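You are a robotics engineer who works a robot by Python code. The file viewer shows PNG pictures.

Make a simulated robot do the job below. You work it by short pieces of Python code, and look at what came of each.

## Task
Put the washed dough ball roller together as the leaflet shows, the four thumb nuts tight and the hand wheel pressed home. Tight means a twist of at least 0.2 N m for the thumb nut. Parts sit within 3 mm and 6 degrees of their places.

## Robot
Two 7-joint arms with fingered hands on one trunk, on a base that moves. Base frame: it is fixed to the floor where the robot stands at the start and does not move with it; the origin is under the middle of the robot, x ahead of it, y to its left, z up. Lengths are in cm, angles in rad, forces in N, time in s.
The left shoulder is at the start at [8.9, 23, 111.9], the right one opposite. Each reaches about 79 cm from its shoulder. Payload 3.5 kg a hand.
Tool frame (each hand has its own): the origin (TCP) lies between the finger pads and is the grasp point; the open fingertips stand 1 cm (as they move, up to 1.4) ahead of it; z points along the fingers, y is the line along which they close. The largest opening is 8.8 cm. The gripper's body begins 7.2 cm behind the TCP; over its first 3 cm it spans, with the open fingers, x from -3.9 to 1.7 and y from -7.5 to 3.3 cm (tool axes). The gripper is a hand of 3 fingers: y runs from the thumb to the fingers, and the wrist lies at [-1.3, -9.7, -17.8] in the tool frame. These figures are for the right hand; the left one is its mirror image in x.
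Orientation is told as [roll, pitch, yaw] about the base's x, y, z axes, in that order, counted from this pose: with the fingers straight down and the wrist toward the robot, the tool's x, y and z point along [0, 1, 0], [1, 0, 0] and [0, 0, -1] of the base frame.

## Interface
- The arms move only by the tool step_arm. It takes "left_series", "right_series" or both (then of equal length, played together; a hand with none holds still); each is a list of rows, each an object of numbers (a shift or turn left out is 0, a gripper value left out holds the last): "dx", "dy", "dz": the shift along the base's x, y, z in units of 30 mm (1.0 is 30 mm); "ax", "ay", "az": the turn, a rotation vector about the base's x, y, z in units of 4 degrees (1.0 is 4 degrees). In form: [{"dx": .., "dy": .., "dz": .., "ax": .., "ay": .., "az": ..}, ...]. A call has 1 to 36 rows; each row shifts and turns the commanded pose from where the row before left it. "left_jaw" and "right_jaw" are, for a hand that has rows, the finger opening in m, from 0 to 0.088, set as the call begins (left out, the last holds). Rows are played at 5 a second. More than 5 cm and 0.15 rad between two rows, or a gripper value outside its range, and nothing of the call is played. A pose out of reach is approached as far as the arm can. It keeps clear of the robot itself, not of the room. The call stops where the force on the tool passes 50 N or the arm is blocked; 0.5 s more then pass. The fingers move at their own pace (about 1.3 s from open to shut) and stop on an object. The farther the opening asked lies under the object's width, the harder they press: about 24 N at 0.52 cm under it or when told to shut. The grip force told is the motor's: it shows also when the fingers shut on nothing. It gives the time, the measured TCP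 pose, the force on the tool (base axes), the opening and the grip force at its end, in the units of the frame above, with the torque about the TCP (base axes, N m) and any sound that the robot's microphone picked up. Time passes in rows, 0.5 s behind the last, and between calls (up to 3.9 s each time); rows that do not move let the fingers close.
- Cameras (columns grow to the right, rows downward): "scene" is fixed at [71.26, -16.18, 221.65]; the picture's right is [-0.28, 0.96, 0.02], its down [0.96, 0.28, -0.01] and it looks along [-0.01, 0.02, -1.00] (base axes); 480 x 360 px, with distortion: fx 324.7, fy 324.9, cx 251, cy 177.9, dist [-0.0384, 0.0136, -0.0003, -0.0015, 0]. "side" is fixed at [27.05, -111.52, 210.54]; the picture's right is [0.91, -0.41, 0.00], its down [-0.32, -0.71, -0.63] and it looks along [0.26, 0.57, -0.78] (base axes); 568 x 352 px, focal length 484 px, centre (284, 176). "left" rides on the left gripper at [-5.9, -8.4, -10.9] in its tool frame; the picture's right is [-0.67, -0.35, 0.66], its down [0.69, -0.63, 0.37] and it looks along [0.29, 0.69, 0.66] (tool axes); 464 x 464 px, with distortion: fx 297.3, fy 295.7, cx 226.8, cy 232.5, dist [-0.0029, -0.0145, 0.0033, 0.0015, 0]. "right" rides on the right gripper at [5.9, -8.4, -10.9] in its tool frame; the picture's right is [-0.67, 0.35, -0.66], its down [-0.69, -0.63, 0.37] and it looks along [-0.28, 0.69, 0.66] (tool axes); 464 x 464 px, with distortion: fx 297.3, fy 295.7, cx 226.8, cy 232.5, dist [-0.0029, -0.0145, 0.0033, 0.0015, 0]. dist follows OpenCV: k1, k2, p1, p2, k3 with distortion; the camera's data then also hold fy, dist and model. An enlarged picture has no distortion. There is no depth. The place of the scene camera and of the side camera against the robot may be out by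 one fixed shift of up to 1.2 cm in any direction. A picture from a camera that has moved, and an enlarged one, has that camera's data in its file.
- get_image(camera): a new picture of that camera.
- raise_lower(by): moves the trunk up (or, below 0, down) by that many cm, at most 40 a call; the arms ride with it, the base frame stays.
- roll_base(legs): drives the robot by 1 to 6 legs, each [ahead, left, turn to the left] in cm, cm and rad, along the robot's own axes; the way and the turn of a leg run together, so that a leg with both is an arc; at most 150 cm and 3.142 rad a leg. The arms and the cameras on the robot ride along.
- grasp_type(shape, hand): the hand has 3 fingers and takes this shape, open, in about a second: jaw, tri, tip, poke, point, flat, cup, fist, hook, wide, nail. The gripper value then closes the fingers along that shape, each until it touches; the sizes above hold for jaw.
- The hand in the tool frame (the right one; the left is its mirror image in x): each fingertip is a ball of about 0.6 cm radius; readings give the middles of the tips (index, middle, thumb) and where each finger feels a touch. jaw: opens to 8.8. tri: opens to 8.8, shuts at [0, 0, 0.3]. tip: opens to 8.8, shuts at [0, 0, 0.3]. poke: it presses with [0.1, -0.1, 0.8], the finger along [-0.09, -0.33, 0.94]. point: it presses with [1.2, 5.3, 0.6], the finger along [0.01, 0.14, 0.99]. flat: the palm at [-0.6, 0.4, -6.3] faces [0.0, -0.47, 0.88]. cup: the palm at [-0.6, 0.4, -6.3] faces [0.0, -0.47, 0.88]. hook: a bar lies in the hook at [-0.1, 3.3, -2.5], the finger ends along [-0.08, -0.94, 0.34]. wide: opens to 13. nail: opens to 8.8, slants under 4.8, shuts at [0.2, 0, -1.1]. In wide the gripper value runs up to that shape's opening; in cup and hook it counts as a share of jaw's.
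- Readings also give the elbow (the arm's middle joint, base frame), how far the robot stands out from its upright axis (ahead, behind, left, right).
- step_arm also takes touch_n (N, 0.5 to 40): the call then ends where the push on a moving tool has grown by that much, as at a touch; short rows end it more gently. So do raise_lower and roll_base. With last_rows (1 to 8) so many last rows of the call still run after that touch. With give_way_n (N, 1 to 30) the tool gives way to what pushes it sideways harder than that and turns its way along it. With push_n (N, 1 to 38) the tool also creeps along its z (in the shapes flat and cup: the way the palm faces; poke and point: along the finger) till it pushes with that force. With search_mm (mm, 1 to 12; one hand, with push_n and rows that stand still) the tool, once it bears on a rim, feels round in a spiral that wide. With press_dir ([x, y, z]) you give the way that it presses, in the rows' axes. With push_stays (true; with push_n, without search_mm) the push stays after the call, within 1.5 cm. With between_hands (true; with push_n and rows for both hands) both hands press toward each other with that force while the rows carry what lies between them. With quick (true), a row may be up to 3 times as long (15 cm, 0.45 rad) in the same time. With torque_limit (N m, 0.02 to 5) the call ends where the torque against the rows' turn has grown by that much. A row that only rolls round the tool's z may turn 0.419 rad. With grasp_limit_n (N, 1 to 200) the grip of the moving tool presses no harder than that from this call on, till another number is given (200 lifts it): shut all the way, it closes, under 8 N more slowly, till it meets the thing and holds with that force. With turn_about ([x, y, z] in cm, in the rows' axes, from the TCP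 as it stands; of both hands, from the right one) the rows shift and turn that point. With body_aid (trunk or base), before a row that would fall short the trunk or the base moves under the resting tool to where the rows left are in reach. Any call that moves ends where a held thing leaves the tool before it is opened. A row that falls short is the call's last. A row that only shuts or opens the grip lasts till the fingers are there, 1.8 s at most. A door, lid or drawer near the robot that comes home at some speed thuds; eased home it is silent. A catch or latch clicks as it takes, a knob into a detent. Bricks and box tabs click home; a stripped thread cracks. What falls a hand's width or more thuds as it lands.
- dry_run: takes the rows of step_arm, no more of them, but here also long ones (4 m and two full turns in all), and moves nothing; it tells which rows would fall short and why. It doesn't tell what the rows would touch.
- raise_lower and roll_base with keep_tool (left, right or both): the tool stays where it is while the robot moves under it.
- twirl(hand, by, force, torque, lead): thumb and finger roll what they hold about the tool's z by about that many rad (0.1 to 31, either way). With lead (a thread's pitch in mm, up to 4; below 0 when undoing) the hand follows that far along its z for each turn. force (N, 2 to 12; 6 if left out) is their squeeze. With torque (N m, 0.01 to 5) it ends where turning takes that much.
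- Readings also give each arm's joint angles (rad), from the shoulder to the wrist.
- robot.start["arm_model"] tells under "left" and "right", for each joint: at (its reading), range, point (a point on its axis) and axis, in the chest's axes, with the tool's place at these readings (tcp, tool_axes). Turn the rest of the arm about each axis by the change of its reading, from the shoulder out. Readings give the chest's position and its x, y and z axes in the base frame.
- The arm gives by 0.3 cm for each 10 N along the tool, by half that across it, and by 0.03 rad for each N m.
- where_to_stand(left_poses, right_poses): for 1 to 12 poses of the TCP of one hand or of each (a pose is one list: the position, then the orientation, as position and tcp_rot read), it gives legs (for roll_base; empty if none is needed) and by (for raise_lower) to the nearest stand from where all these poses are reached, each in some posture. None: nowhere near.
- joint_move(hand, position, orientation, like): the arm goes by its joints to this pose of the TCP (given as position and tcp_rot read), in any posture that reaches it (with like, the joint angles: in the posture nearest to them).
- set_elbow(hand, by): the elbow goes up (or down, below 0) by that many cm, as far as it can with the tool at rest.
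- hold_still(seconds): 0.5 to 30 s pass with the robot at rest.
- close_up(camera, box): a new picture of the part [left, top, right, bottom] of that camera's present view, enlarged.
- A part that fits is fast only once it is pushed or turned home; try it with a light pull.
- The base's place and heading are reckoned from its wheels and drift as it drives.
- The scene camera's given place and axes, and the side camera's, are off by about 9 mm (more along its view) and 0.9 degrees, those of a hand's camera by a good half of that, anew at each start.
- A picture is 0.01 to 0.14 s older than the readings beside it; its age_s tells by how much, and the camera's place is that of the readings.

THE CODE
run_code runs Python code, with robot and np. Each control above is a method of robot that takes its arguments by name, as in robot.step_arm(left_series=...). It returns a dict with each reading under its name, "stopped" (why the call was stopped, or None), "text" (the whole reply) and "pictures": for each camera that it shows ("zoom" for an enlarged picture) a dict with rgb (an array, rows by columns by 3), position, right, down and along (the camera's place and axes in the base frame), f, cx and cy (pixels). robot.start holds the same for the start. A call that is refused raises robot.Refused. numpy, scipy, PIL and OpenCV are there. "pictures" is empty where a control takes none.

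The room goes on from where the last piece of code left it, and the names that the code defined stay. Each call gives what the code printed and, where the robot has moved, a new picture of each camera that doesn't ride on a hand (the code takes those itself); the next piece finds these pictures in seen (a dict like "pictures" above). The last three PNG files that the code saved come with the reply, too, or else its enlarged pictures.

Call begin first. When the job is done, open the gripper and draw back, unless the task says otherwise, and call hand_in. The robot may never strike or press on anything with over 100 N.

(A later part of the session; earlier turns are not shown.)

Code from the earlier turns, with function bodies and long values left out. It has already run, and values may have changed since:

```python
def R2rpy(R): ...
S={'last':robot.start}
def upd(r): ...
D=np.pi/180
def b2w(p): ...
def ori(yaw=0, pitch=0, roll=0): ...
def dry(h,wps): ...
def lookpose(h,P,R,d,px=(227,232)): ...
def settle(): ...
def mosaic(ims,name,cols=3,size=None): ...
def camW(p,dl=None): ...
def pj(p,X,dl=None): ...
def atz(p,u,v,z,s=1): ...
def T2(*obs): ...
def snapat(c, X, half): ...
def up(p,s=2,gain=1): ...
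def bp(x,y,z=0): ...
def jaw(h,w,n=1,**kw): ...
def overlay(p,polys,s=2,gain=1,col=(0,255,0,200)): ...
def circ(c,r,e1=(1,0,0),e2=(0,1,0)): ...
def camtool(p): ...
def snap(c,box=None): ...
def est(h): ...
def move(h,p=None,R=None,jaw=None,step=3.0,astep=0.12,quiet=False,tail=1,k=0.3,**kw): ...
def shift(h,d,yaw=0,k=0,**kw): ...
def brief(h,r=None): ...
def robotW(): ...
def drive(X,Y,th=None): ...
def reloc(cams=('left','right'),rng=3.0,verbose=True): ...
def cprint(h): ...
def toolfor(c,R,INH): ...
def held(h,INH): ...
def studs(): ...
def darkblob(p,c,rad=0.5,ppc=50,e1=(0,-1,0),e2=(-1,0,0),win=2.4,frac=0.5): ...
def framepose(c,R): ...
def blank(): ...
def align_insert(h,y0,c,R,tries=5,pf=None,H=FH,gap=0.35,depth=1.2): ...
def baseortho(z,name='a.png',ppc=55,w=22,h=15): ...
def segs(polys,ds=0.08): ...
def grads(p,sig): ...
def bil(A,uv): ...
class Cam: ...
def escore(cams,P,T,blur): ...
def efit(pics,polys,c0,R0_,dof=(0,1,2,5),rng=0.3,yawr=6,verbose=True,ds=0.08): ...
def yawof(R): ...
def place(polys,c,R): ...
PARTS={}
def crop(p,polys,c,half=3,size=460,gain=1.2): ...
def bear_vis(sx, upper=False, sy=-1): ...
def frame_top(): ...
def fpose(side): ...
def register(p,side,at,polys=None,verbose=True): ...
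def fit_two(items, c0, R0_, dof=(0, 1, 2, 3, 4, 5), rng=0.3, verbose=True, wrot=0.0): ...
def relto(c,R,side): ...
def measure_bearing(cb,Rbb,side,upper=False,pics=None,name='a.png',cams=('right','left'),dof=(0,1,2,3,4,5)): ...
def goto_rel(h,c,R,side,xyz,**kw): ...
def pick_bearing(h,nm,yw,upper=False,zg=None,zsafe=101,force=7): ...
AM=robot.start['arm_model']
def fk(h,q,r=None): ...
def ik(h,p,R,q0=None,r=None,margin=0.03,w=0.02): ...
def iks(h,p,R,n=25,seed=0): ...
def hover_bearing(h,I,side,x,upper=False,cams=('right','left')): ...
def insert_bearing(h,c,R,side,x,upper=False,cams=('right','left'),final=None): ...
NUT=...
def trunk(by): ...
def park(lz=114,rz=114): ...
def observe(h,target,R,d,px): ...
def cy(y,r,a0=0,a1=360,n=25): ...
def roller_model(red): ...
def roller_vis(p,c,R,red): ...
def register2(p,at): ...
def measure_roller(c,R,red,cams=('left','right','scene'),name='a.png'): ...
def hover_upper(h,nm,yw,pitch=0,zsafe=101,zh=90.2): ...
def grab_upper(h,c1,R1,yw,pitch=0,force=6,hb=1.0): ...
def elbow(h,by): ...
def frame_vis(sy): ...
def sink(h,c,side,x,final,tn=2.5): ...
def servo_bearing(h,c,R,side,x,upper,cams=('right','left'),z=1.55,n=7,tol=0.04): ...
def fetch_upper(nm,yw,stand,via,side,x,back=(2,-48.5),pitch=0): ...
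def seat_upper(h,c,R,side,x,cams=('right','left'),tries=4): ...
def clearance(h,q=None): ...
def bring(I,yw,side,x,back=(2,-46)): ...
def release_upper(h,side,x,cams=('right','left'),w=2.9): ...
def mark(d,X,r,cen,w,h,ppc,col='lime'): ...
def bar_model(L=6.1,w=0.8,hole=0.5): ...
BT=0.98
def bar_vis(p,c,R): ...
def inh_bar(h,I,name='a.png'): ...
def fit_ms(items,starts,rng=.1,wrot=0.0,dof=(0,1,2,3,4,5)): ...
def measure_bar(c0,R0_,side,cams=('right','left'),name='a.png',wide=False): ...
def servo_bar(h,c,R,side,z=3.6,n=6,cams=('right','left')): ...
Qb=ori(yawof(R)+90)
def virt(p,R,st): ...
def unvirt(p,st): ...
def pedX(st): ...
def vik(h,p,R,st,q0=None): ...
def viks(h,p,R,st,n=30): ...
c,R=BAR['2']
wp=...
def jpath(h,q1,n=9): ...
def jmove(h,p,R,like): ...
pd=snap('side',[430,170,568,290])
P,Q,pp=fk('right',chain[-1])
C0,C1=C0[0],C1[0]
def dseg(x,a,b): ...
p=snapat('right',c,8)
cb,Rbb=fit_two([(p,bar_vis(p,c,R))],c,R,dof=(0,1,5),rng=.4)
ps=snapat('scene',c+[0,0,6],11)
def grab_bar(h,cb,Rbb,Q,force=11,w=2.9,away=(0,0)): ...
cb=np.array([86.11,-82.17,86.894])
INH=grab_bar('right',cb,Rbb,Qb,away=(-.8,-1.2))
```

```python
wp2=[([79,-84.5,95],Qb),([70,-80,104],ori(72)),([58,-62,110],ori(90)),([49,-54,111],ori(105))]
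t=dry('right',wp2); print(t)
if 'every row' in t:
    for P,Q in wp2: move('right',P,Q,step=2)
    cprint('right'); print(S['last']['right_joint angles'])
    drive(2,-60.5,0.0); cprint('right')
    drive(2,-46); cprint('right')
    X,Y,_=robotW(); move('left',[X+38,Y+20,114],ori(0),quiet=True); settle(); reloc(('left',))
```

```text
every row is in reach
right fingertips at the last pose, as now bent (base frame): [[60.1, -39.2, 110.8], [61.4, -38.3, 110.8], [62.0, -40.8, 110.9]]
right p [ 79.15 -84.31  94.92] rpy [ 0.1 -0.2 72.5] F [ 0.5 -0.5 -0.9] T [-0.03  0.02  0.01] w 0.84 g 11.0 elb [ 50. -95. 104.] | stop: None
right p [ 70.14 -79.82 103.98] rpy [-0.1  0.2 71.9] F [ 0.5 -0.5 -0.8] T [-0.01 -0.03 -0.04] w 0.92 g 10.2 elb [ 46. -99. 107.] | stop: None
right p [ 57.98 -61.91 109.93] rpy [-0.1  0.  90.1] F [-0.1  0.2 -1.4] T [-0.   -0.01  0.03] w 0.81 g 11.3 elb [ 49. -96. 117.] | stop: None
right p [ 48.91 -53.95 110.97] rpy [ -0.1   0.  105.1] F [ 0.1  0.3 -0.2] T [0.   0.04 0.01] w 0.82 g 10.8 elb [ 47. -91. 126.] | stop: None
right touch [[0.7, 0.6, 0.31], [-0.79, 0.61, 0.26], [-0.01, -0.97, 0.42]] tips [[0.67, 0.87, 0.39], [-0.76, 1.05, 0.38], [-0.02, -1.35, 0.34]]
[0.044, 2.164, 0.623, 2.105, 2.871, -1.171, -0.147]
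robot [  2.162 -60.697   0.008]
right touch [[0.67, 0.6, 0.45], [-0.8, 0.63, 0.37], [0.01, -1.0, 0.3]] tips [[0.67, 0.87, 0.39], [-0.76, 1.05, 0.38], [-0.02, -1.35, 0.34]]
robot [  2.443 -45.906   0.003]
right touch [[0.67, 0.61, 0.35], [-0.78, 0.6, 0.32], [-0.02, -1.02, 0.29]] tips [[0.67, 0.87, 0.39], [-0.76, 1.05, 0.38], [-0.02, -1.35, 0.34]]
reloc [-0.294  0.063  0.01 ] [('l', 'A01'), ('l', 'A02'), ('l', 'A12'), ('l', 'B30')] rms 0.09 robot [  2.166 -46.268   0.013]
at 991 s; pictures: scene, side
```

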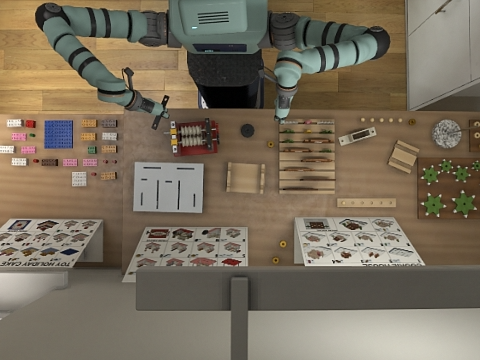

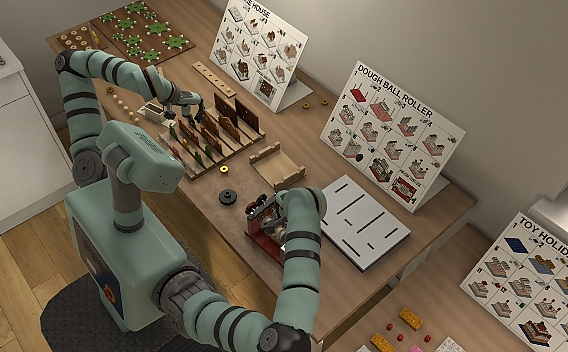

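```python
print(observe('left',bp(0,-6.8,9),ori(-35,-10),33,(330,190))); settle(); reloc(('left',))
cf,Rf=fpose(-1)
P,Q=toolfor(cf+[0,0,10],Rf,INH); print(np.degrees(R2rpy(Q))); t=dry('right',[(P,Q),(P-[0,0,9],Q)]); print(t)
if 'every row' in t:
    move('right',P,Q,step=2); P,Q=toolfor(cf+[0,0,4.1],Rf,INH); move('right',P,Q,step=1,touch_n=3); settle()
    c,R=measure_bar(*held('right',INH),-1)
```

```text
True
reloc [ 0.127  0.008 -0.002] [('l', 'A30'), ('l', 'A31'), ('l', 'A32'), ('l', 'P0'), ('l', 'P1'), ('l', 'P3'), ('l', 'P4')] rms 0.38 robot [  2.235 -46.257   0.012]
[ 0.057 -0.285 93.041]
every row is in reach
right fingertips at the last pose, as now bent (base frame): [[59.7, -50.0, 95.6], [61.0, -49.4, 95.7], [61.2, -51.9, 95.8]]
right p [ 45.3  -64.3  105.12] rpy [-0.2 -0.3 93.1] F [-0.4  0.4 -0.3] T [-0.04  0.02 -0.01] w 0.87 g 11.1 elb [ 24. -92. 122.] | stop: None
right p [ 45.26 -64.43  99.09] rpy [-0.2 -0.3 93.1] F [ 0.2  0.  -0.3] T [0.   0.01 0.  ] w 0.92 g 10.9 elb [ 25. -92. 122.] | stop: None
reg right [-0.09 -0.1   0.  ]
reg left [-0.1  -0.16  0.  ]
score 0.46 [np.float64(0.57), np.float64(0.36)]
rel [0.159 0.057 4.086] [-2.648 -1.2   -0.256]
at 999 s; pictures: scene, side, a.png
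```

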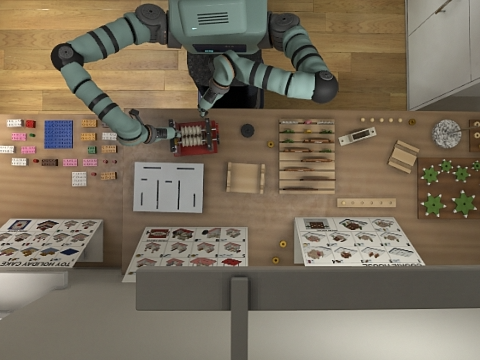

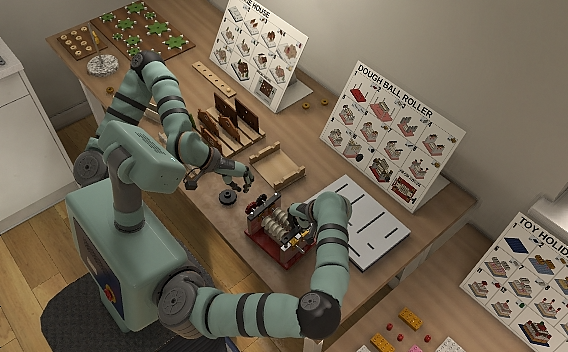

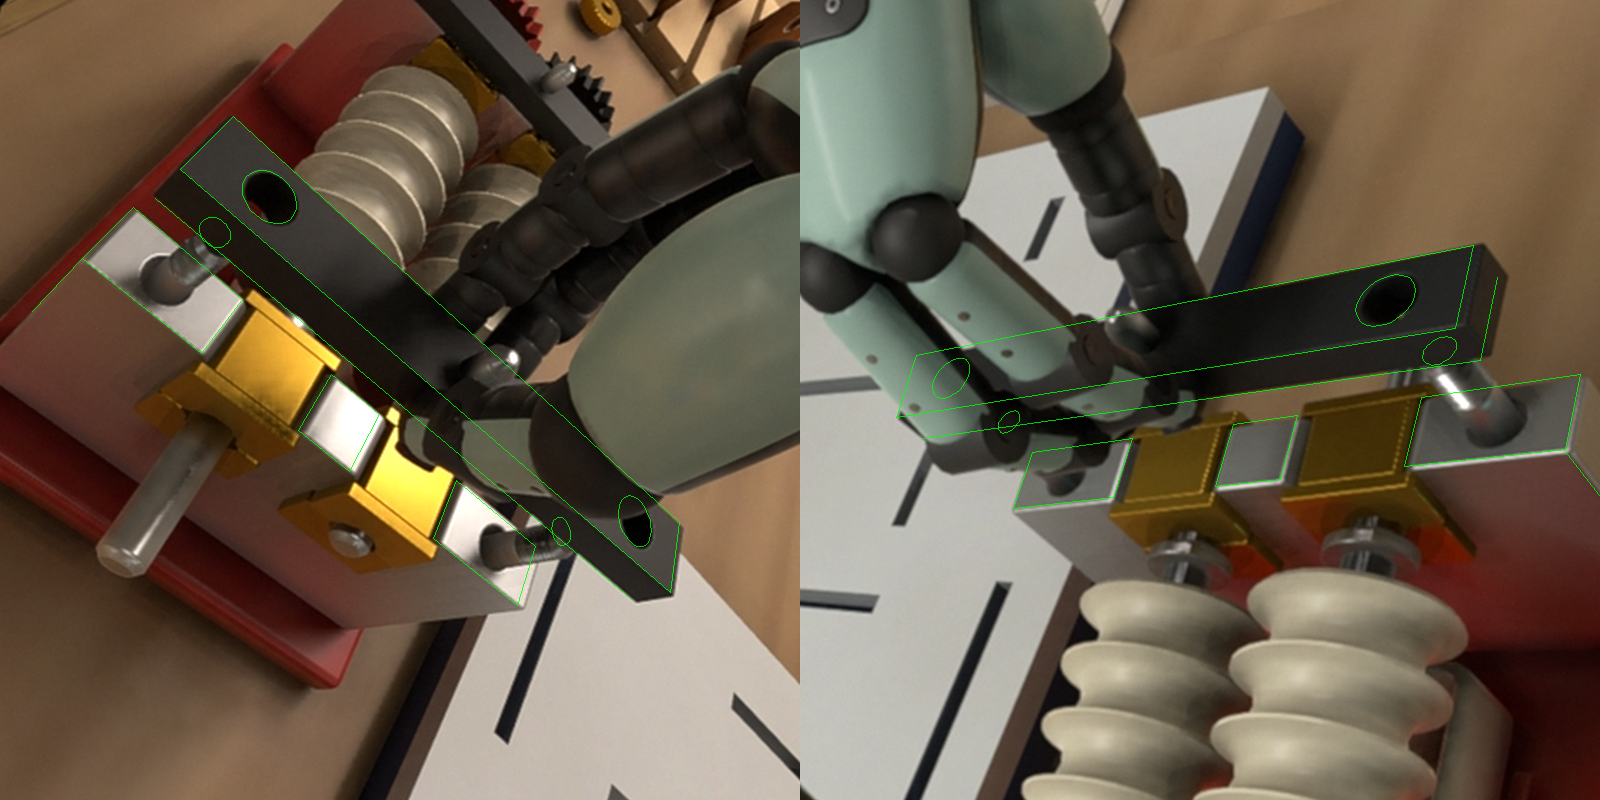

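```python
def bar_vis(p,c,R):
    v=R.T@(camW(p)[0]-c); sy=np.sign(v[1]); sx=np.sign(v[0]); L,w=6.18,.8
    E=bar_model(L,w,0.52)
    if abs(v[1])>2: E.append([(-L,sy*w,-BT),(L,sy*w,-BT)])
    if abs(v[0])>8: E.append([(sx*L,-w,-BT),(sx*L,w,-BT)])
    return E
c,R,ok=servo_bar('right',c,R,-1)
if ok:
    z0=est('right')[0][2]; r=shift('right',[0,0,-2.4],step=.15,touch_n=3.5,tail=0); dz=est('right')[0][2]-z0; print('dz',dz); settle()
    c,R=measure_bar(c+[0,0,dz],R,-1)
```

```text
reg right [-0.11  0.06  0.  ]
reg left [-0.16 -0.16  0.  ]
score 0.51 [np.float64(0.59), np.float64(0.42)]
rel [-0.009 -0.066  3.563] [-0.814  0.178 -0.25 ]
reg right [-0.12 -0.02  0.  ]
reg left [-0.14 -0.16  0.  ]
score 0.49 [np.float64(0.61), np.float64(0.38)]
rel [-0.003  0.009  3.628] [ 0.14  -0.039  0.16 ]
aligned [array([-0.003, -0.002,  0.025]), array([-0.003,  0.025,  0.031])]
right p [ 45.04 -64.39  97.01] rpy [ 1.1 -3.2 93.4] F [ 1.  -1.   0.1] T [ 0.01  0.02 -0.02] w 0.93 g 11.1 elb [ 25. -92. 121.] | stop: stopped in row 14 (right hand): the force on the tool changed by as much as was asked
dz -1.6175450848861033
reg right [-0.16  0.09  0.  ]
reg left [-0.16 -0.15  0.  ]
score 0.47 [np.float64(0.59), np.float64(0.36)]
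rel [0.112 0.002 1.952] [ 0.036 -0.424  0.067]
at 1006 s; pictures: scene, side, a.png
```

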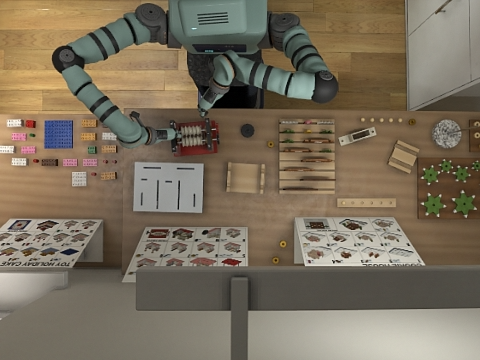

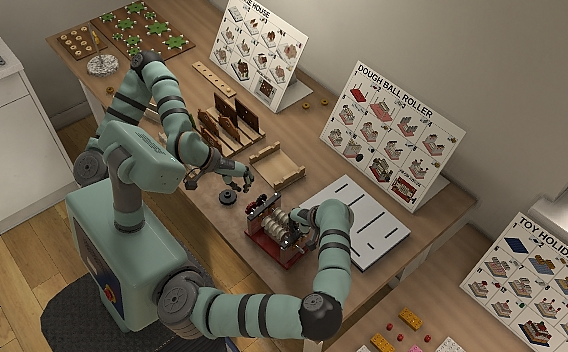

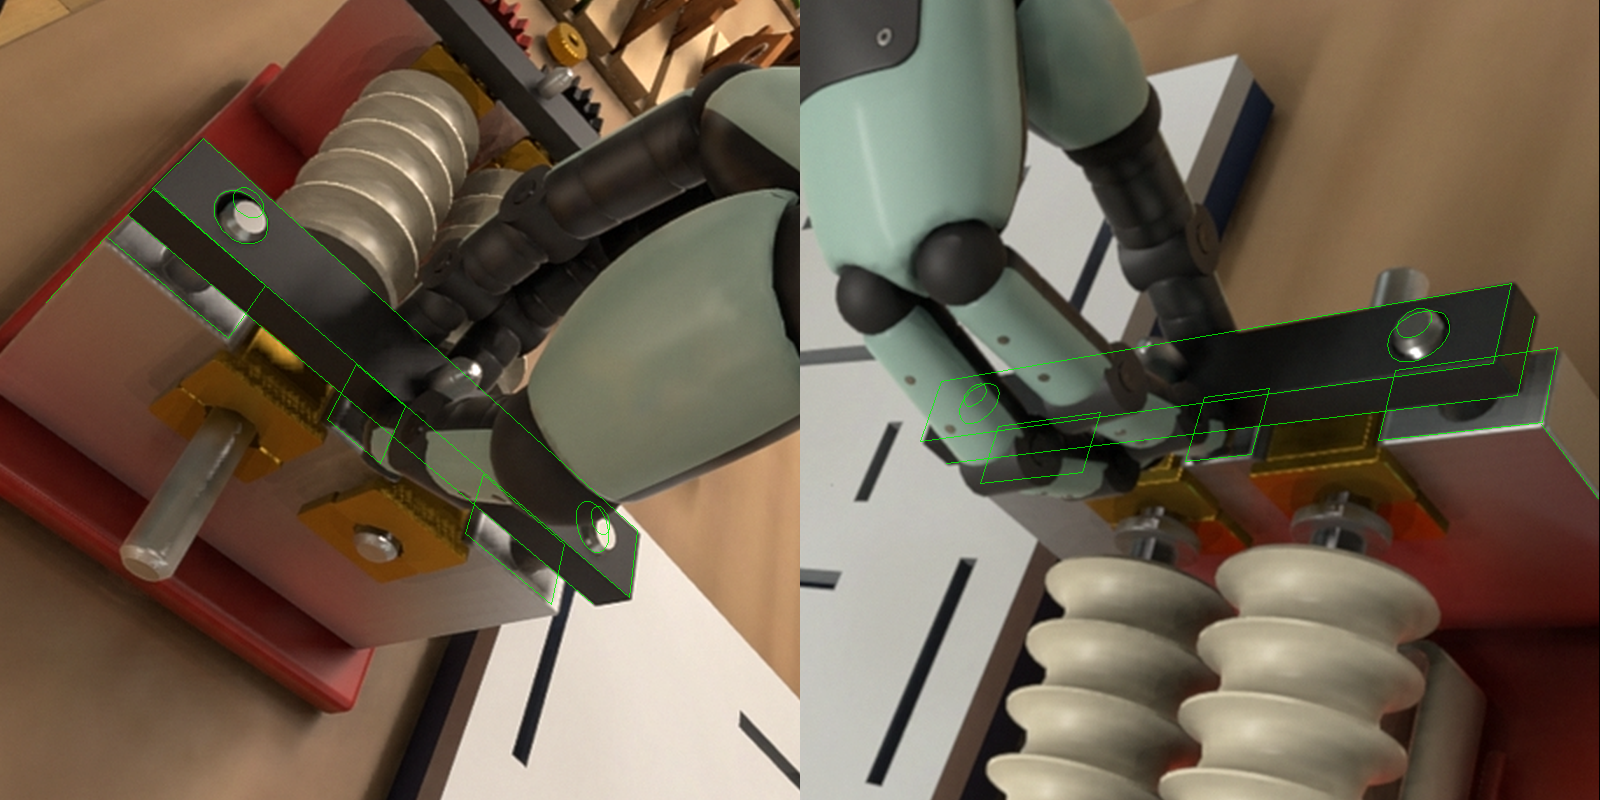

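```python
for k,d in enumerate([(0.03,-0.12),(0.1,0),(-0.2,0),(0.1,-0.1)]):
    shift('right',Rf@[d[0],d[1],0.12],step=.1,quiet=True)
    z0=est('right')[0][2]; r=shift('right',[0,0,-1.0],step=.12,touch_n=3,tail=0); dz=est('right')[0][2]-z0; print('dz',dz)
    if dz<-0.5: break
settle(); cprint('right')
c,R=measure_bar(cf+[0,0,1.95+0.12+dz],R,-1)
```

```text
right p [ 45.25 -64.48  96.08] rpy [ 1.1 -3.2 93.4] F [ 0.3  0.3 -0.6] T [ 0.   -0.03  0.03] w 0.93 g 10.8 elb [ 25. -92. 120.] | stop: None
dz -1.0000000000000284
right touch [[0.71, 0.59, 0.35], [-0.7, 0.58, 0.29], [-0.04, -0.93, 0.17]] tips [[0.7, 0.81, 0.39], [-0.72, 0.94, 0.31], [0.04, -1.45, 0.21]]
reg right [-0.1  -0.06  0.  ]
reg left [-0.14 -0.15  0.  ]
score 0.45 [np.float64(0.54), np.float64(0.36)]
rel [0.125 0.003 1.08 ] [-0.15   0.071  0.765]
at 1009 s; pictures: scene, side, a.png
```

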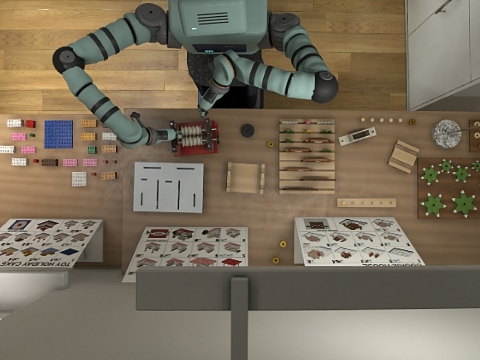

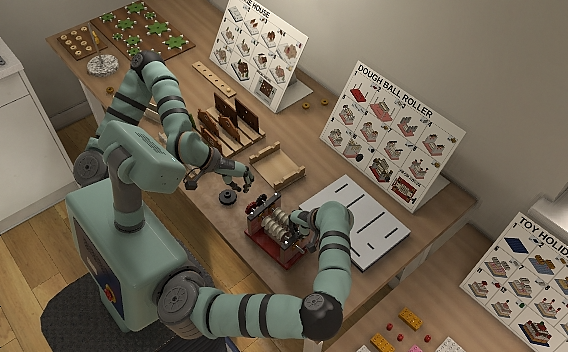

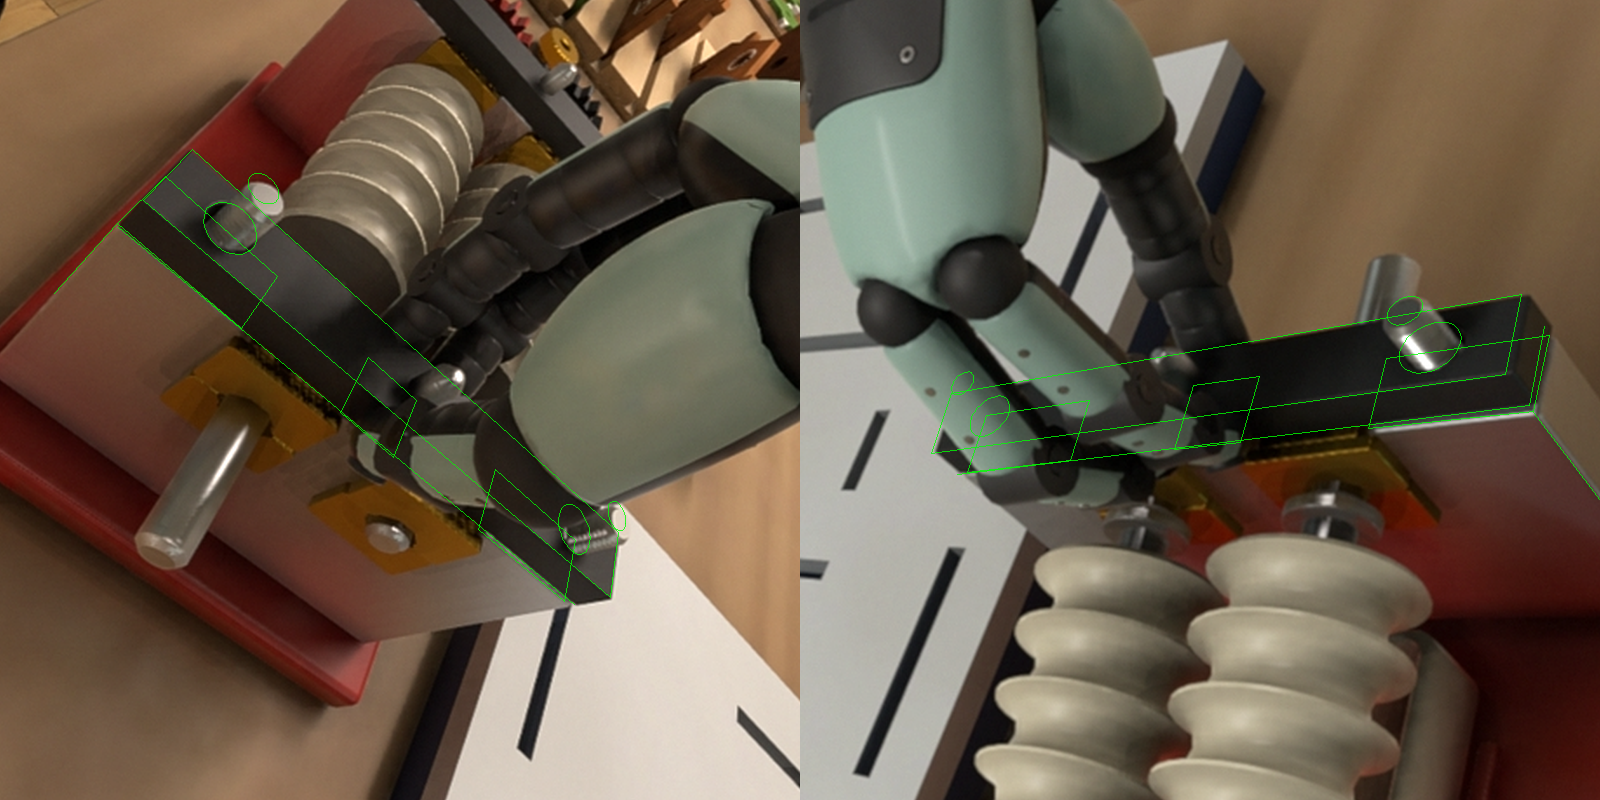

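```python
shift('right',[0,0,-0.1],step=.1,touch_n=2,quiet=True); jaw('right',2.4); cprint('right'); shift('right',[0,0,4],step=.7); shift('right',[0,0,6],step=2,quiet=True)
move('right',[41,-72,111],ori(40),quiet=True)
n1=PARTS['N1'][0]; print(PARTS['N1'],NUT if len(str(NUT))<300 else [ (len(L),np.round(L[0],2)) for L in NUT])
print(observe('left',n1,ori(-10,0),19,(300,170))); settle()
p=snapat('left',n1,2.5); ps=snapat('scene',bp(0,0,8),10); pr=snapat('right',bp(0,0,8),10)
mosaic([up(p,1.5,1.2),up(ps,1.6,1.4),up(pr,1.5,1.4)],'a.png',3)
```

```text
right touch None tips [[0.78, 1.8, 0.36], [-0.72, 1.85, 0.37], [-0.01, -1.9, 0.32]]
right p [ 45.01 -64.53 100.08] rpy [ 1.1 -3.2 93.4] F [ 0.1 -0.1  1.2] T [ 0.01  0.02 -0.02] w 2.34 g 0.0 elb [ 25. -92. 121.] | stop: None
(array([ 46.975, -26.223,  87.507]), array([[1., 0., 0.],
       [0., 1., 0.],
       [0., 0., 1.]])) [(33, array([1.22, 0.  , 0.  ])), (33, array([0.45, 0.  , 0.  ]))]
[ 43.1   -19.082  90.043] left hand would fall short: row 1, 2 (row 1: joint 4 at its end (1 is at the shoulder); short by 7.7 cm and 0.087 rad; another posture of the arm reaches the last pose; with body_aid the robot looks for a place from which the rows are in reach)
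False
at 1017 s; pictures: scene, side
```

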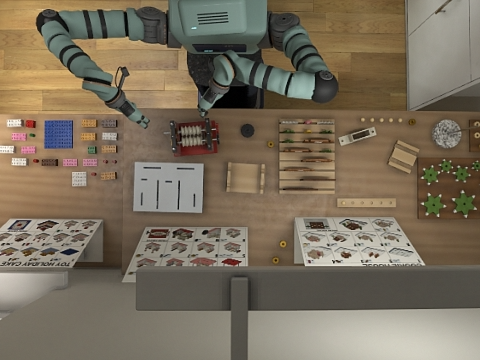

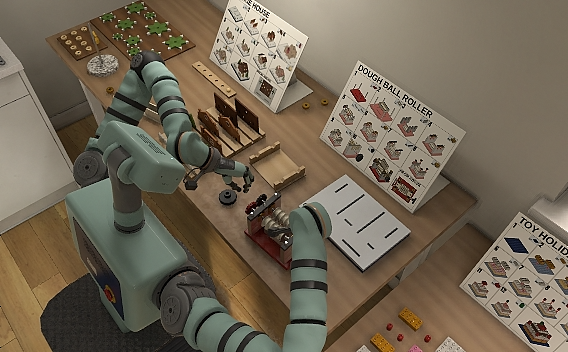

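```python
def observe(h,target,R,d,px,zmin=100):
    q=lookpose(h,target,R,d,px); t=dry(h,[(q,R)]).split('\n')[0]
    if 'every row' not in t or q[2]<zmin: print(q,t); return False
    move(h,q,R,quiet=True); return True
pd=snapat('side',n1,3); ps2=snapat('scene',n1,3)
mosaic([up(p,1.3,1.2),up(ps,1.3,1.4),up(pr,1.3,1.4),crop(pd,[],n1,2.5,600,1.3),crop(ps2,[],n1,2.5,600,1.1)],'a.png',3)
```

```text
at 1017 s; pictures: a.png
```

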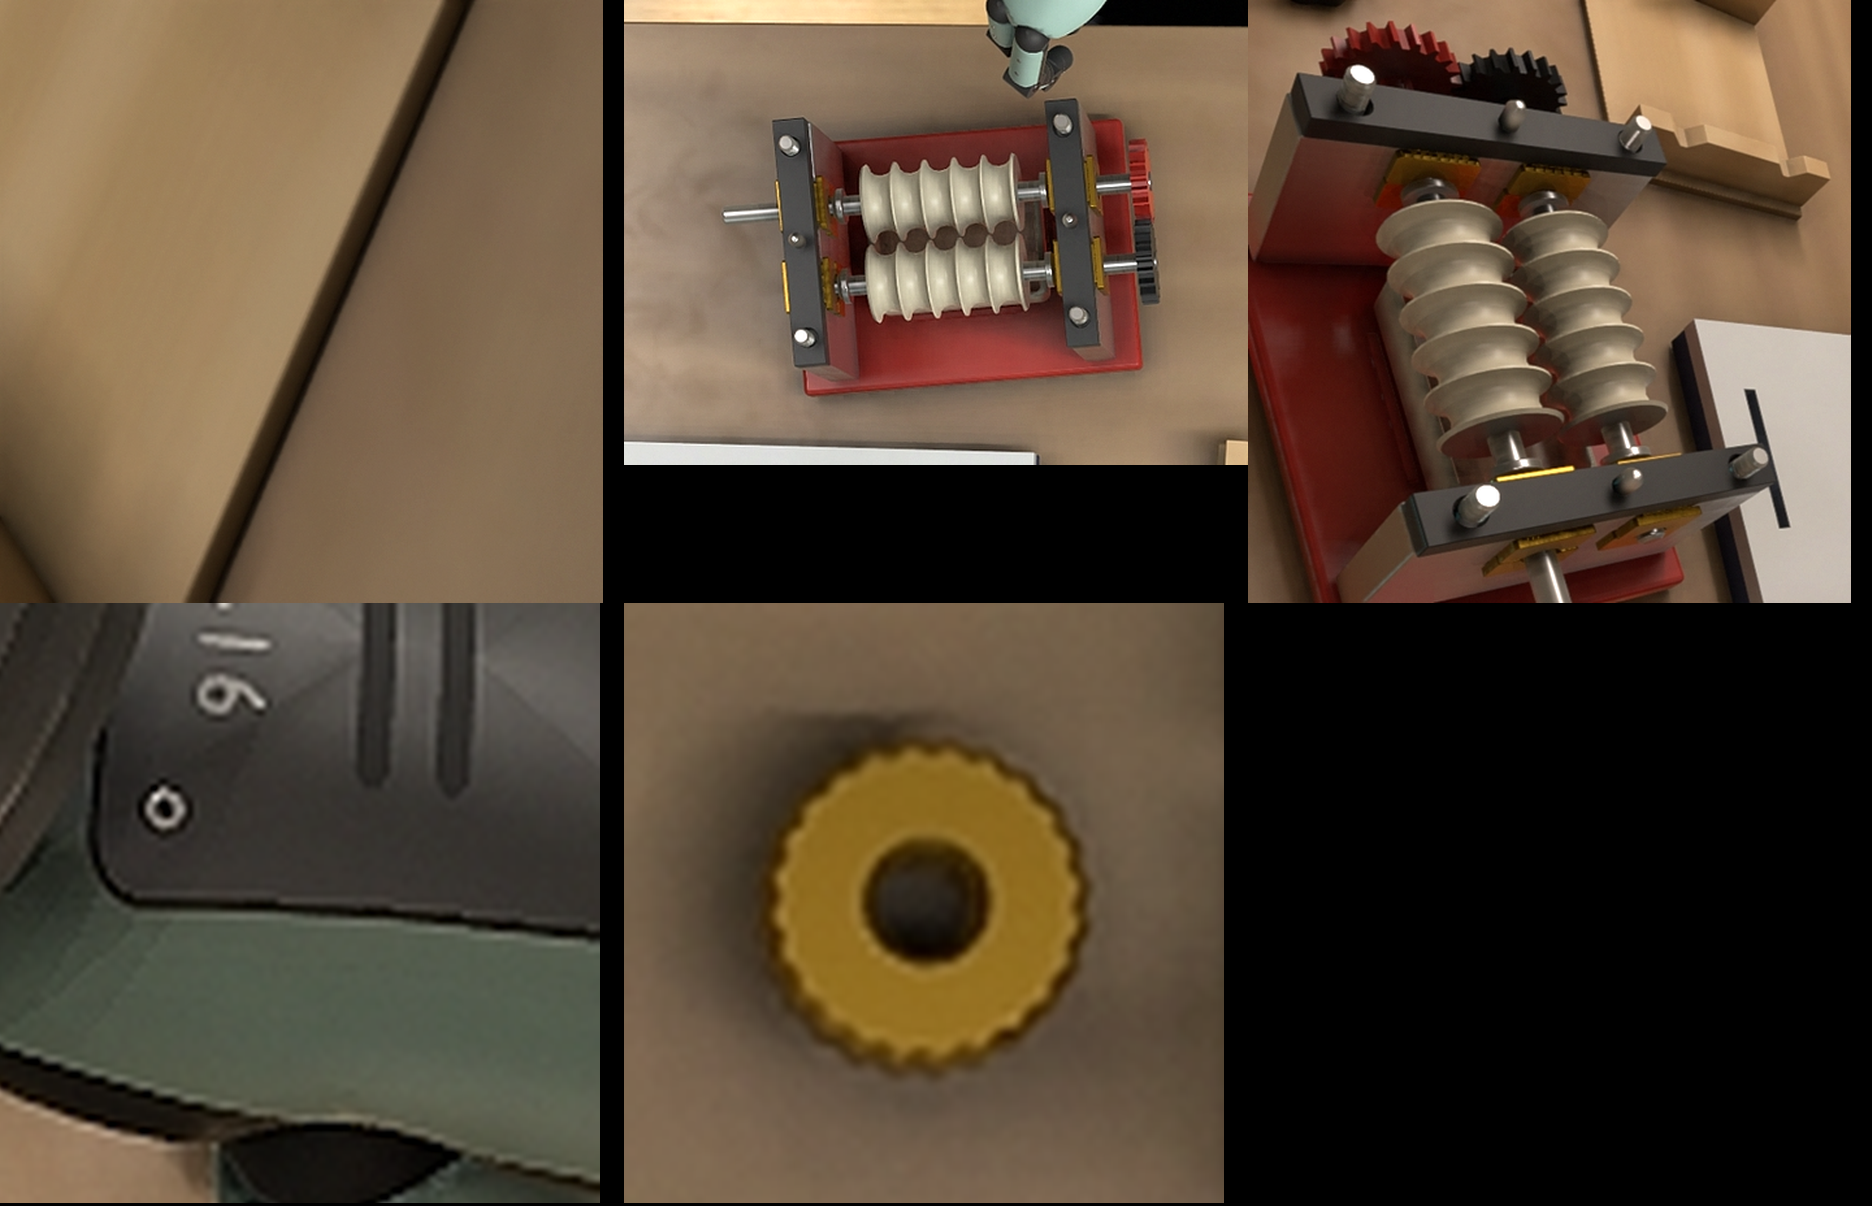

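```python
X,Y,_=robotW()
move('left',[X+40,Y+36,116],ori(0),quiet=True)
upd(robot.grasp_type(shape='tip',hand='right'))
Q=ori(50); wp=[([44,-45,110],Q),([n1[0],n1[1],102],Q),([n1[0],n1[1],91],Q),([n1[0],n1[1],87],Q)]
t=dry('right',wp); print(t)
if 'every row' in t:
    move('right',*wp[0],jaw=3.8,quiet=True); move('right',*wp[1]); settle()
    p0=snap('right')
    move('right',*wp[2],step=1.5,touch_n=3); settle(); cprint('right')
    p=snapat('right',n1,3); p1=snap('right'); pd=snapat('side',n1,8)
    mosaic([up(p0,1.4,1.2),up(p,1.4,1.3),up(p1,1.4,1.2),up(pd,1.15,1.2)],'a.png',2)
```

```text
every row is in reach
right fingertips at the last pose, as now bent (base frame): [[54.2, -9.0, 86.6], [52.9, -14.1, 90.4], [50.2, -17.9, 86.6]]
right p [ 43.57 -48.93 110.01] rpy [ 1.1 -2.6 49.2] F [-0.4 -0.5 -0.4] T [-0.03 -0.01  0.02] w 3.82 g 0.0 elb [ 27. -85. 126.] | stop: stopped in row 11 (right hand): the arm was blocked; the commanded pose is now the measured one stops so far: 1
right p [ 43.55 -48.92 110.02] rpy [ 1.1 -2.6 49.2] F [-0.9 -0.5  0. ] T [ 0.    0.01 -0.01] w 3.82 g 0.0 elb [ 27. -85. 126.] | stop: None right hand out of reach, approached as far as the arm can: row 1 (row 1: joint 2 at its end (1 is at the shoulder); short by 2.6 cm and 0.0 rad) stops so far: 1
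right p [ 43.55 -48.92 110.02] rpy [ 1.1 -2.6 49.2] F [-0.2 -0.5  0. ] T [ 0.04 -0.    0.  ] w 3.82 g 0.1 elb [ 27. -85. 126.] | stop: None right hand out of reach, approached as far as the arm can: row 1 (row 1: joint 2 at its end (1 is at the shoulder); short by 1.5 cm and 0.0 rad) stops so far: 1
right touch None tips [[0.01, 2.38, 0.36], [-0.72, -0.31, -3.99], [-0.02, -2.62, 0.28]]
at 1028 s; pictures: scene, side, a.png
```

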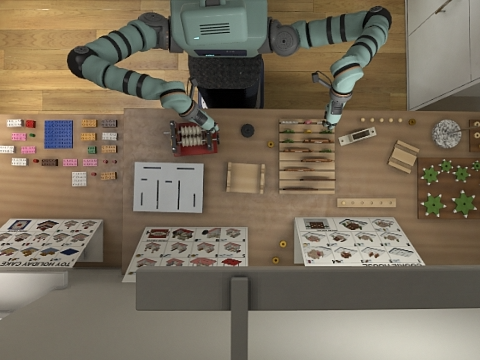

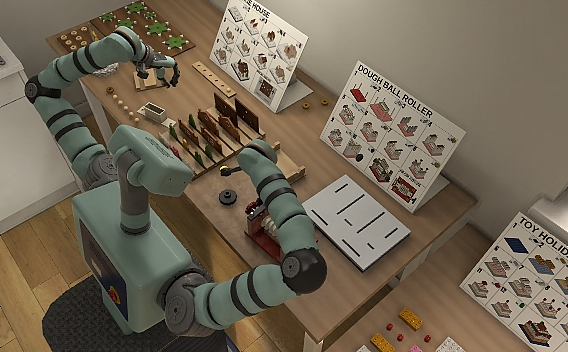

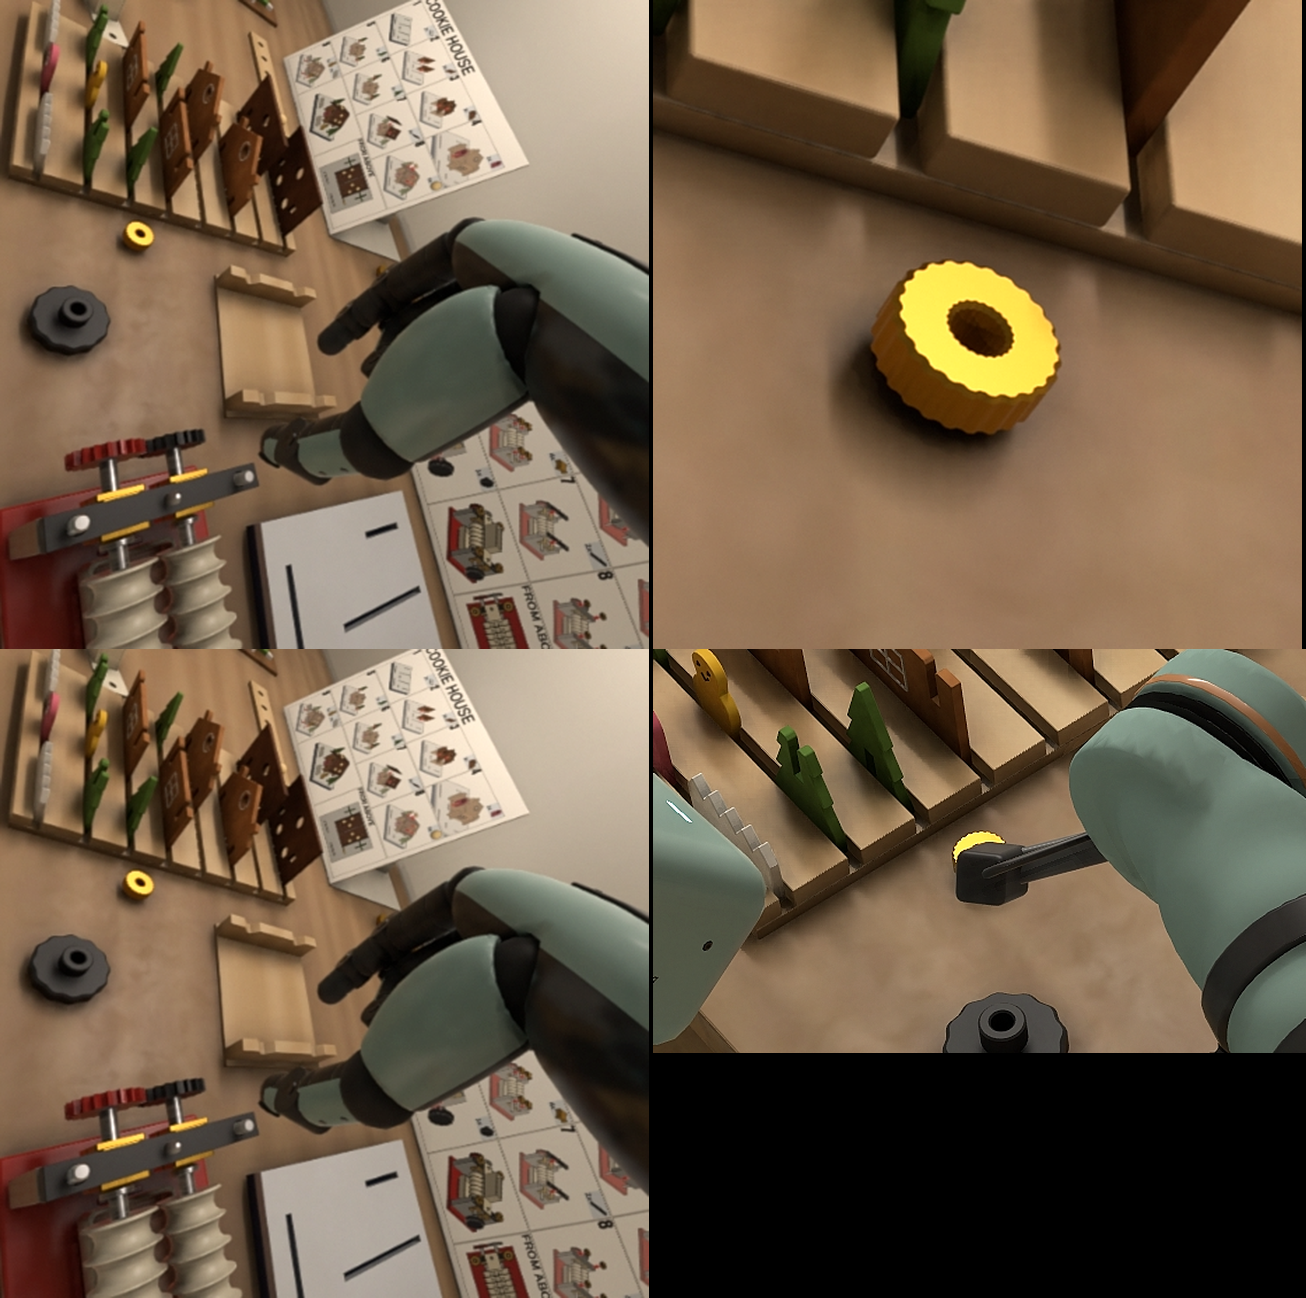

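```python
print(S['last']['right_joint angles'],AM['right']['range'])
P,Q=est('right'); out=iks('right',np.array([44,-52,110.]),ori(50))
print('nut'); out2=iks('right',np.array([n1[0],n1[1],87.]),ori(50))
```

```text
[-0.682, 2.578, 1.574, 1.983, 2.241, -1.103, 0.848] [[-1.15192, 2.96706], [-0.40143, 2.56563], [-2.56563, 2.56563], [0.03491, 2.51327], [-2.86234, 2.86234], [-2.86234, 2.86234], [-3.00197, 3.00197]]
[-0.71  2.52  1.58  1.96  2.32 -1.18  0.74] elbow [ 27. -86. 125.] margin 0.05
[ 2.26  1.29 -1.36  2.13 -1.61  1.26 -2.93] elbow [ 31. -88. 124.] margin 0.07
[ 1.86  1.14 -0.83  2.11  2.21 -1.65  1.13] elbow [ 35. -87. 117.] margin 0.4
[ 1.94  1.19 -0.95  2.12 -1.84  1.55 -2.97] elbow [ 34. -87. 119.] margin 0.03
[ 2.73  1.27 -1.94  2.12 -1.3   0.93 -2.97] elbow [ 26. -86. 131.] margin 0.03
nut
[ 1.55  0.17 -1.08  1.57  1.28 -1.55  1.23] elbow [ 41. -63. 100.] margin 0.57
[ 1.03 -0.37 -0.46  1.54  2.55  2.05  2.54] elbow [ 29. -53.  88.] margin 0.03
[ 2.13  0.28 -1.72  1.57 -2.14  0.86 -2.21] elbow [ 40. -61. 116.] margin 0.68
[ 1.03 -0.37 -0.46  1.54  0.79 -2.05  0.77] elbow [ 29. -53.  88.] margin 0.03
[ 2.72 -0.06 -2.39  1.55 -2.83 -0.02 -0.33] elbow [ 29. -50. 126.] margin 0.03
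[ 1.51  0.15 -1.04  1.57 -2.83  1.61 -2.88] elbow [ 40. -62.  98.] margin 0.03
[ 2.71 -0.06 -2.39  1.55 -0.21  0.02 -2.97] elbow [ 29. -50. 126.] margin 0.03
at 1028 s; pictures: none, as the robot has not moved
```

```python
P=np.array([44,-70,114.]); Q=ori(30)
q,e,el=ik('right',P,Q,q0=[1.86,1.3,-0.83,2.2,2.21,-1.65,1.13]); print(np.round(q,2),e,el)
print(dry('right',[([44,-55,114],ori(40)),(P,Q)]).split('\n')[0])
move('right',[44,-56,114],ori(40)); move('right',P,Q); print(S['last']['right_joint angles'])
jpath('right',q)
```

```text
[ 1.8   1.73 -0.79  2.1   2.46 -1.68  0.96] 1.640834386966117e-05 [ 20.771 -96.286 118.663]
every row is in reach
right p [ 43.92 -55.87 114.02] rpy [-0.1 -0.1 40.1] F [-0.1  0.  -0.1] T [-0.03 -0.    0.  ] w 3.82 g 0.0 elb [ 24. -88. 126.] | stop: None stops so far: 1
right p [ 44.09 -70.28 113.86] rpy [-0.2 -0.1 30.2] F [-0.4  0.1 -0.7] T [ 0.04 -0.03 -0.01] w 3.82 g 0.0 elb [ 17. -95. 122.] | stop: None stops so far: 1
[-0.545, 2.063, 1.422, 1.993, 2.436, -1.494, 0.789]
[ 44. -70. 114.] elbow [ 17. -95. 122.] wrist [ 39. -75. 128.]
[ 43. -72. 115.] elbow [ 16. -96. 122.] wrist [ 38. -76. 128.]
[ 43. -74. 115.] elbow [ 15. -97. 121.] wrist [ 37. -78. 128.]
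[ 43. -75. 115.] elbow [ 14. -97. 120.] wrist [ 37. -79. 128.]
[ 43. -75. 115.] elbow [ 15. -98. 119.] wrist [ 37. -79. 128.]
[ 44. -75. 115.] elbow [ 16. -98. 118.] wrist [ 38. -79. 128.]
[ 44. -74. 115.] elbow [ 17. -98. 118.] wrist [ 38. -78. 128.]
[ 44. -72. 115.] elbow [ 19. -97. 118.] wrist [ 39. -77. 128.]
[ 44. -70. 115.] elbow [ 20. -96. 120.] wrist [ 39. -74. 129.]
at 1032 s; pictures: scene, side
```

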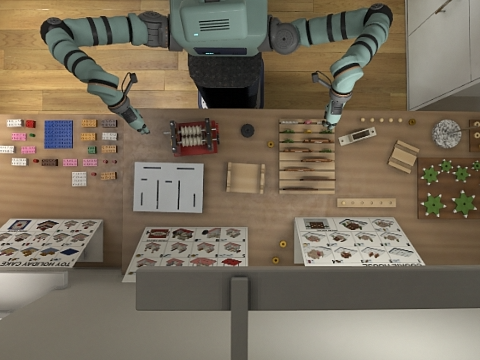

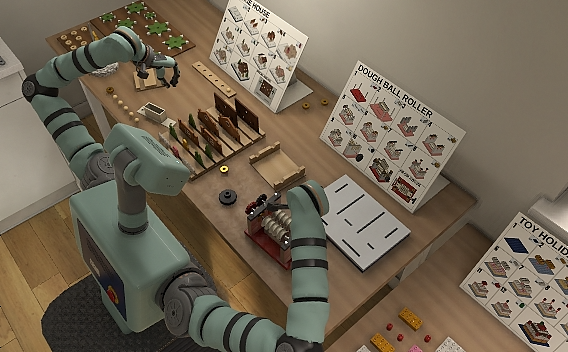

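```python
jmove('right',P,Q,q)
Q=ori(50); wp=[([46,-45,110],Q),([n1[0],n1[1]-3,103],Q),([n1[0],n1[1],96],Q),([n1[0],n1[1],91],Q),([n1[0],n1[1],87],Q)]
def elb(h): return b2w(S['last'][h+'_elbow'])
t=dry('right',wp); print(t)
if 'every row' in t:
    for k in range(4):
        r=move('right',*wp[k],jaw=3.8,step=2 if k<3 else 1.2,**({'touch_n':3} if k==3 else {}))
        if r['stopped']: break
        if elb('right')[2]<114: elbow('right',118-elb('right')[2])
    settle(); cprint('right'); print(S['last']['right_joint angles'])
    p=snapat('right',n1,3); p1=snap('right'); pd=snap('side',[170,120,370,290])
    mosaic([up(p,1.4,1.3),up(p1,1.4,1.2),up(pd,1.15,1.2)],'a.png',3)
```

```text
right p [ 44.09 -69.94 113.97] rpy [-0.1  0.1 30.1] F [0.  0.1 0.2] T [ 0.02 -0.01 -0.02] w 3.82 g 0.0 elb [ 21. -97. 119.] | stop: None stops so far: 1
[1.691, 1.723, -0.702, 2.122, 2.435, -1.676, 0.967]
every row is in reach
right fingertips at the last pose, as now bent (base frame): [[53.2, -11.3, 86.7], [52.7, -14.0, 90.9], [51.1, -15.8, 86.7]]
right p [ 45.96 -45.17 109.92] rpy [-0.1  0.2 49.6] F [ 0.8 -0.2 -0.5] T [ 0.02  0.01 -0.02] w 3.82 g 0.0 elb [ 38. -80. 119.] | stop: None stops so far: 1
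right p [ 46.86 -29.16 102.93] rpy [ 0.2 -0.1 50. ] F [ 0.5 -0.4  0.3] T [ 0.03  0.02 -0.01] w 3.82 g 0.0 elb [ 41. -66. 115.] | stop: None stops so far: 1
right p [ 46.86 -26.32  95.82] rpy [ 0.2 -0.1 50. ] F [ 0.2 -0.1 -0.3] T [-0.02  0.01  0.  ] w 3.82 g 0.1 elb [ 41. -63. 111.] | stop: None stops so far: 1
right p [ 46.95 -26.26  95.9 ] rpy [ 0.2 -0.1 50. ] F [0.2 0.9 1.5] T [ 0.    0.01 -0.02] w 3.82 g 0.1 elb [ 41. -63. 117.] | stop: None stops so far: 1
right p [ 46.92 -26.3   90.94] rpy [ 0.3 -0.1 50. ] F [-0.9 -0.5  0.2] T [-0.   -0.04 -0.01] w 3.82 g 0.0 elb [ 41. -63. 114.] | stop: None stops so far: 1
right p [ 47.08 -26.26  90.89] rpy [ 0.3 -0.1 50. ] F [ 0.1 -0.3  0.3] T [ 0.02 -0.06 -0.02] w 3.82 g 0.2 elb [ 40. -62. 118.] | stop: None stops so far: 1
right touch None tips [[0.01, 2.38, 0.36], [-0.72, -0.31, -3.99], [-0.02, -2.62, 0.28]]
[2.089, 0.305, -1.632, 1.576, 1.515, -0.942, 1.335]
at 1048 s; pictures: scene, side, a.png
```

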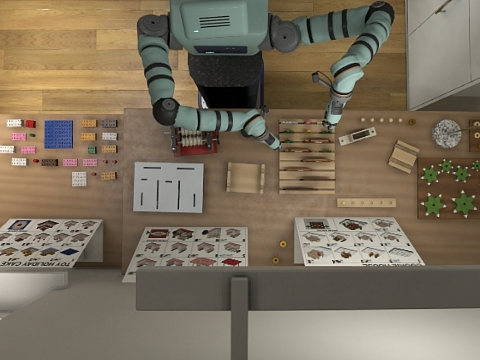

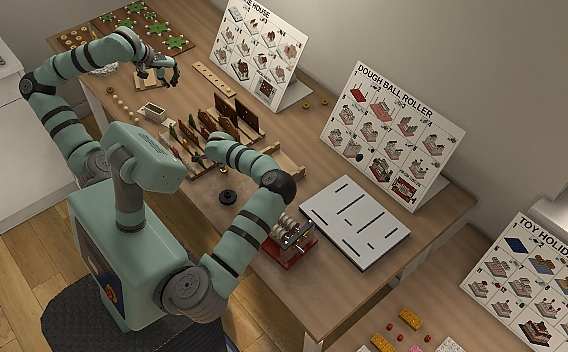

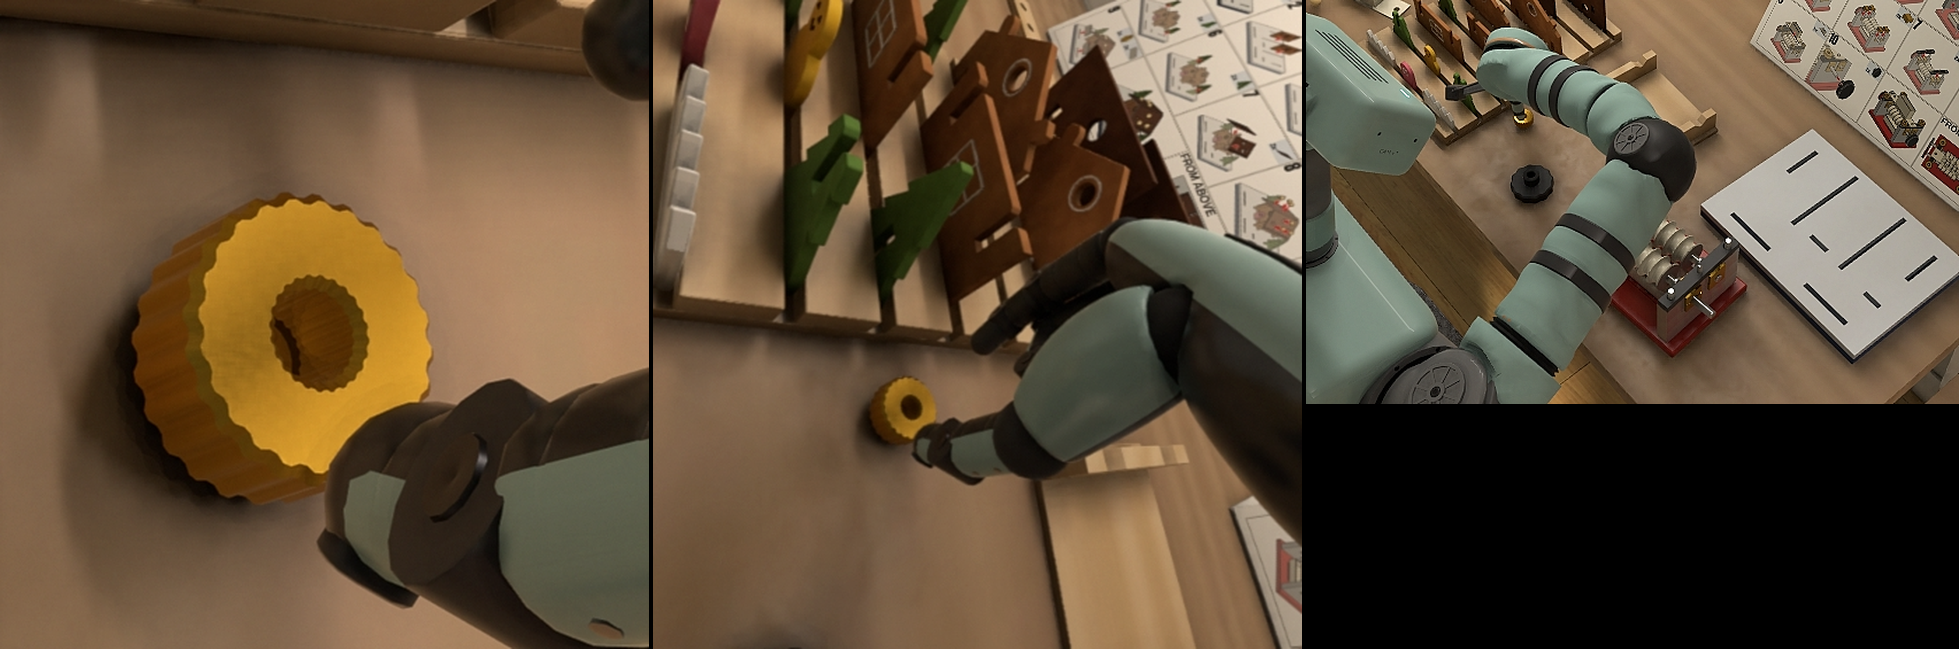

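```python
hc=darkblob(ps2,n1,0.52); X,e=T2((p,320,333,1.4),(ps2,*pj(ps2,hc),1)); print(X,e)
def arc(c,r,a0,a1,n=17): return [np.array(c)+[r*np.cos(a),r*np.sin(a),0] for a in np.linspace(a0*D,a1*D,n)]
o,_=camW(p); az=np.degrees(np.arctan2(*(o-X)[[1,0]]))
M=[circ(X,1.2),circ(X,0.5),arc(X-[0,0,.1],1.3,az-90,az+90),arc(X-[0,0,1.0],1.3,az-90,az+90),arc([X[0],X[1],85.95],1.3,az-90,az+90),arc([X[0],X[1],85.95],.8,az-90,az+90)]
overlay(p,M,2,1.4).save('a.png')
```

```text
[ 46.966 -26.236  87.417] [0.039098897775571316, 0.039098897775572905]
at 1048 s; pictures: a.png
```

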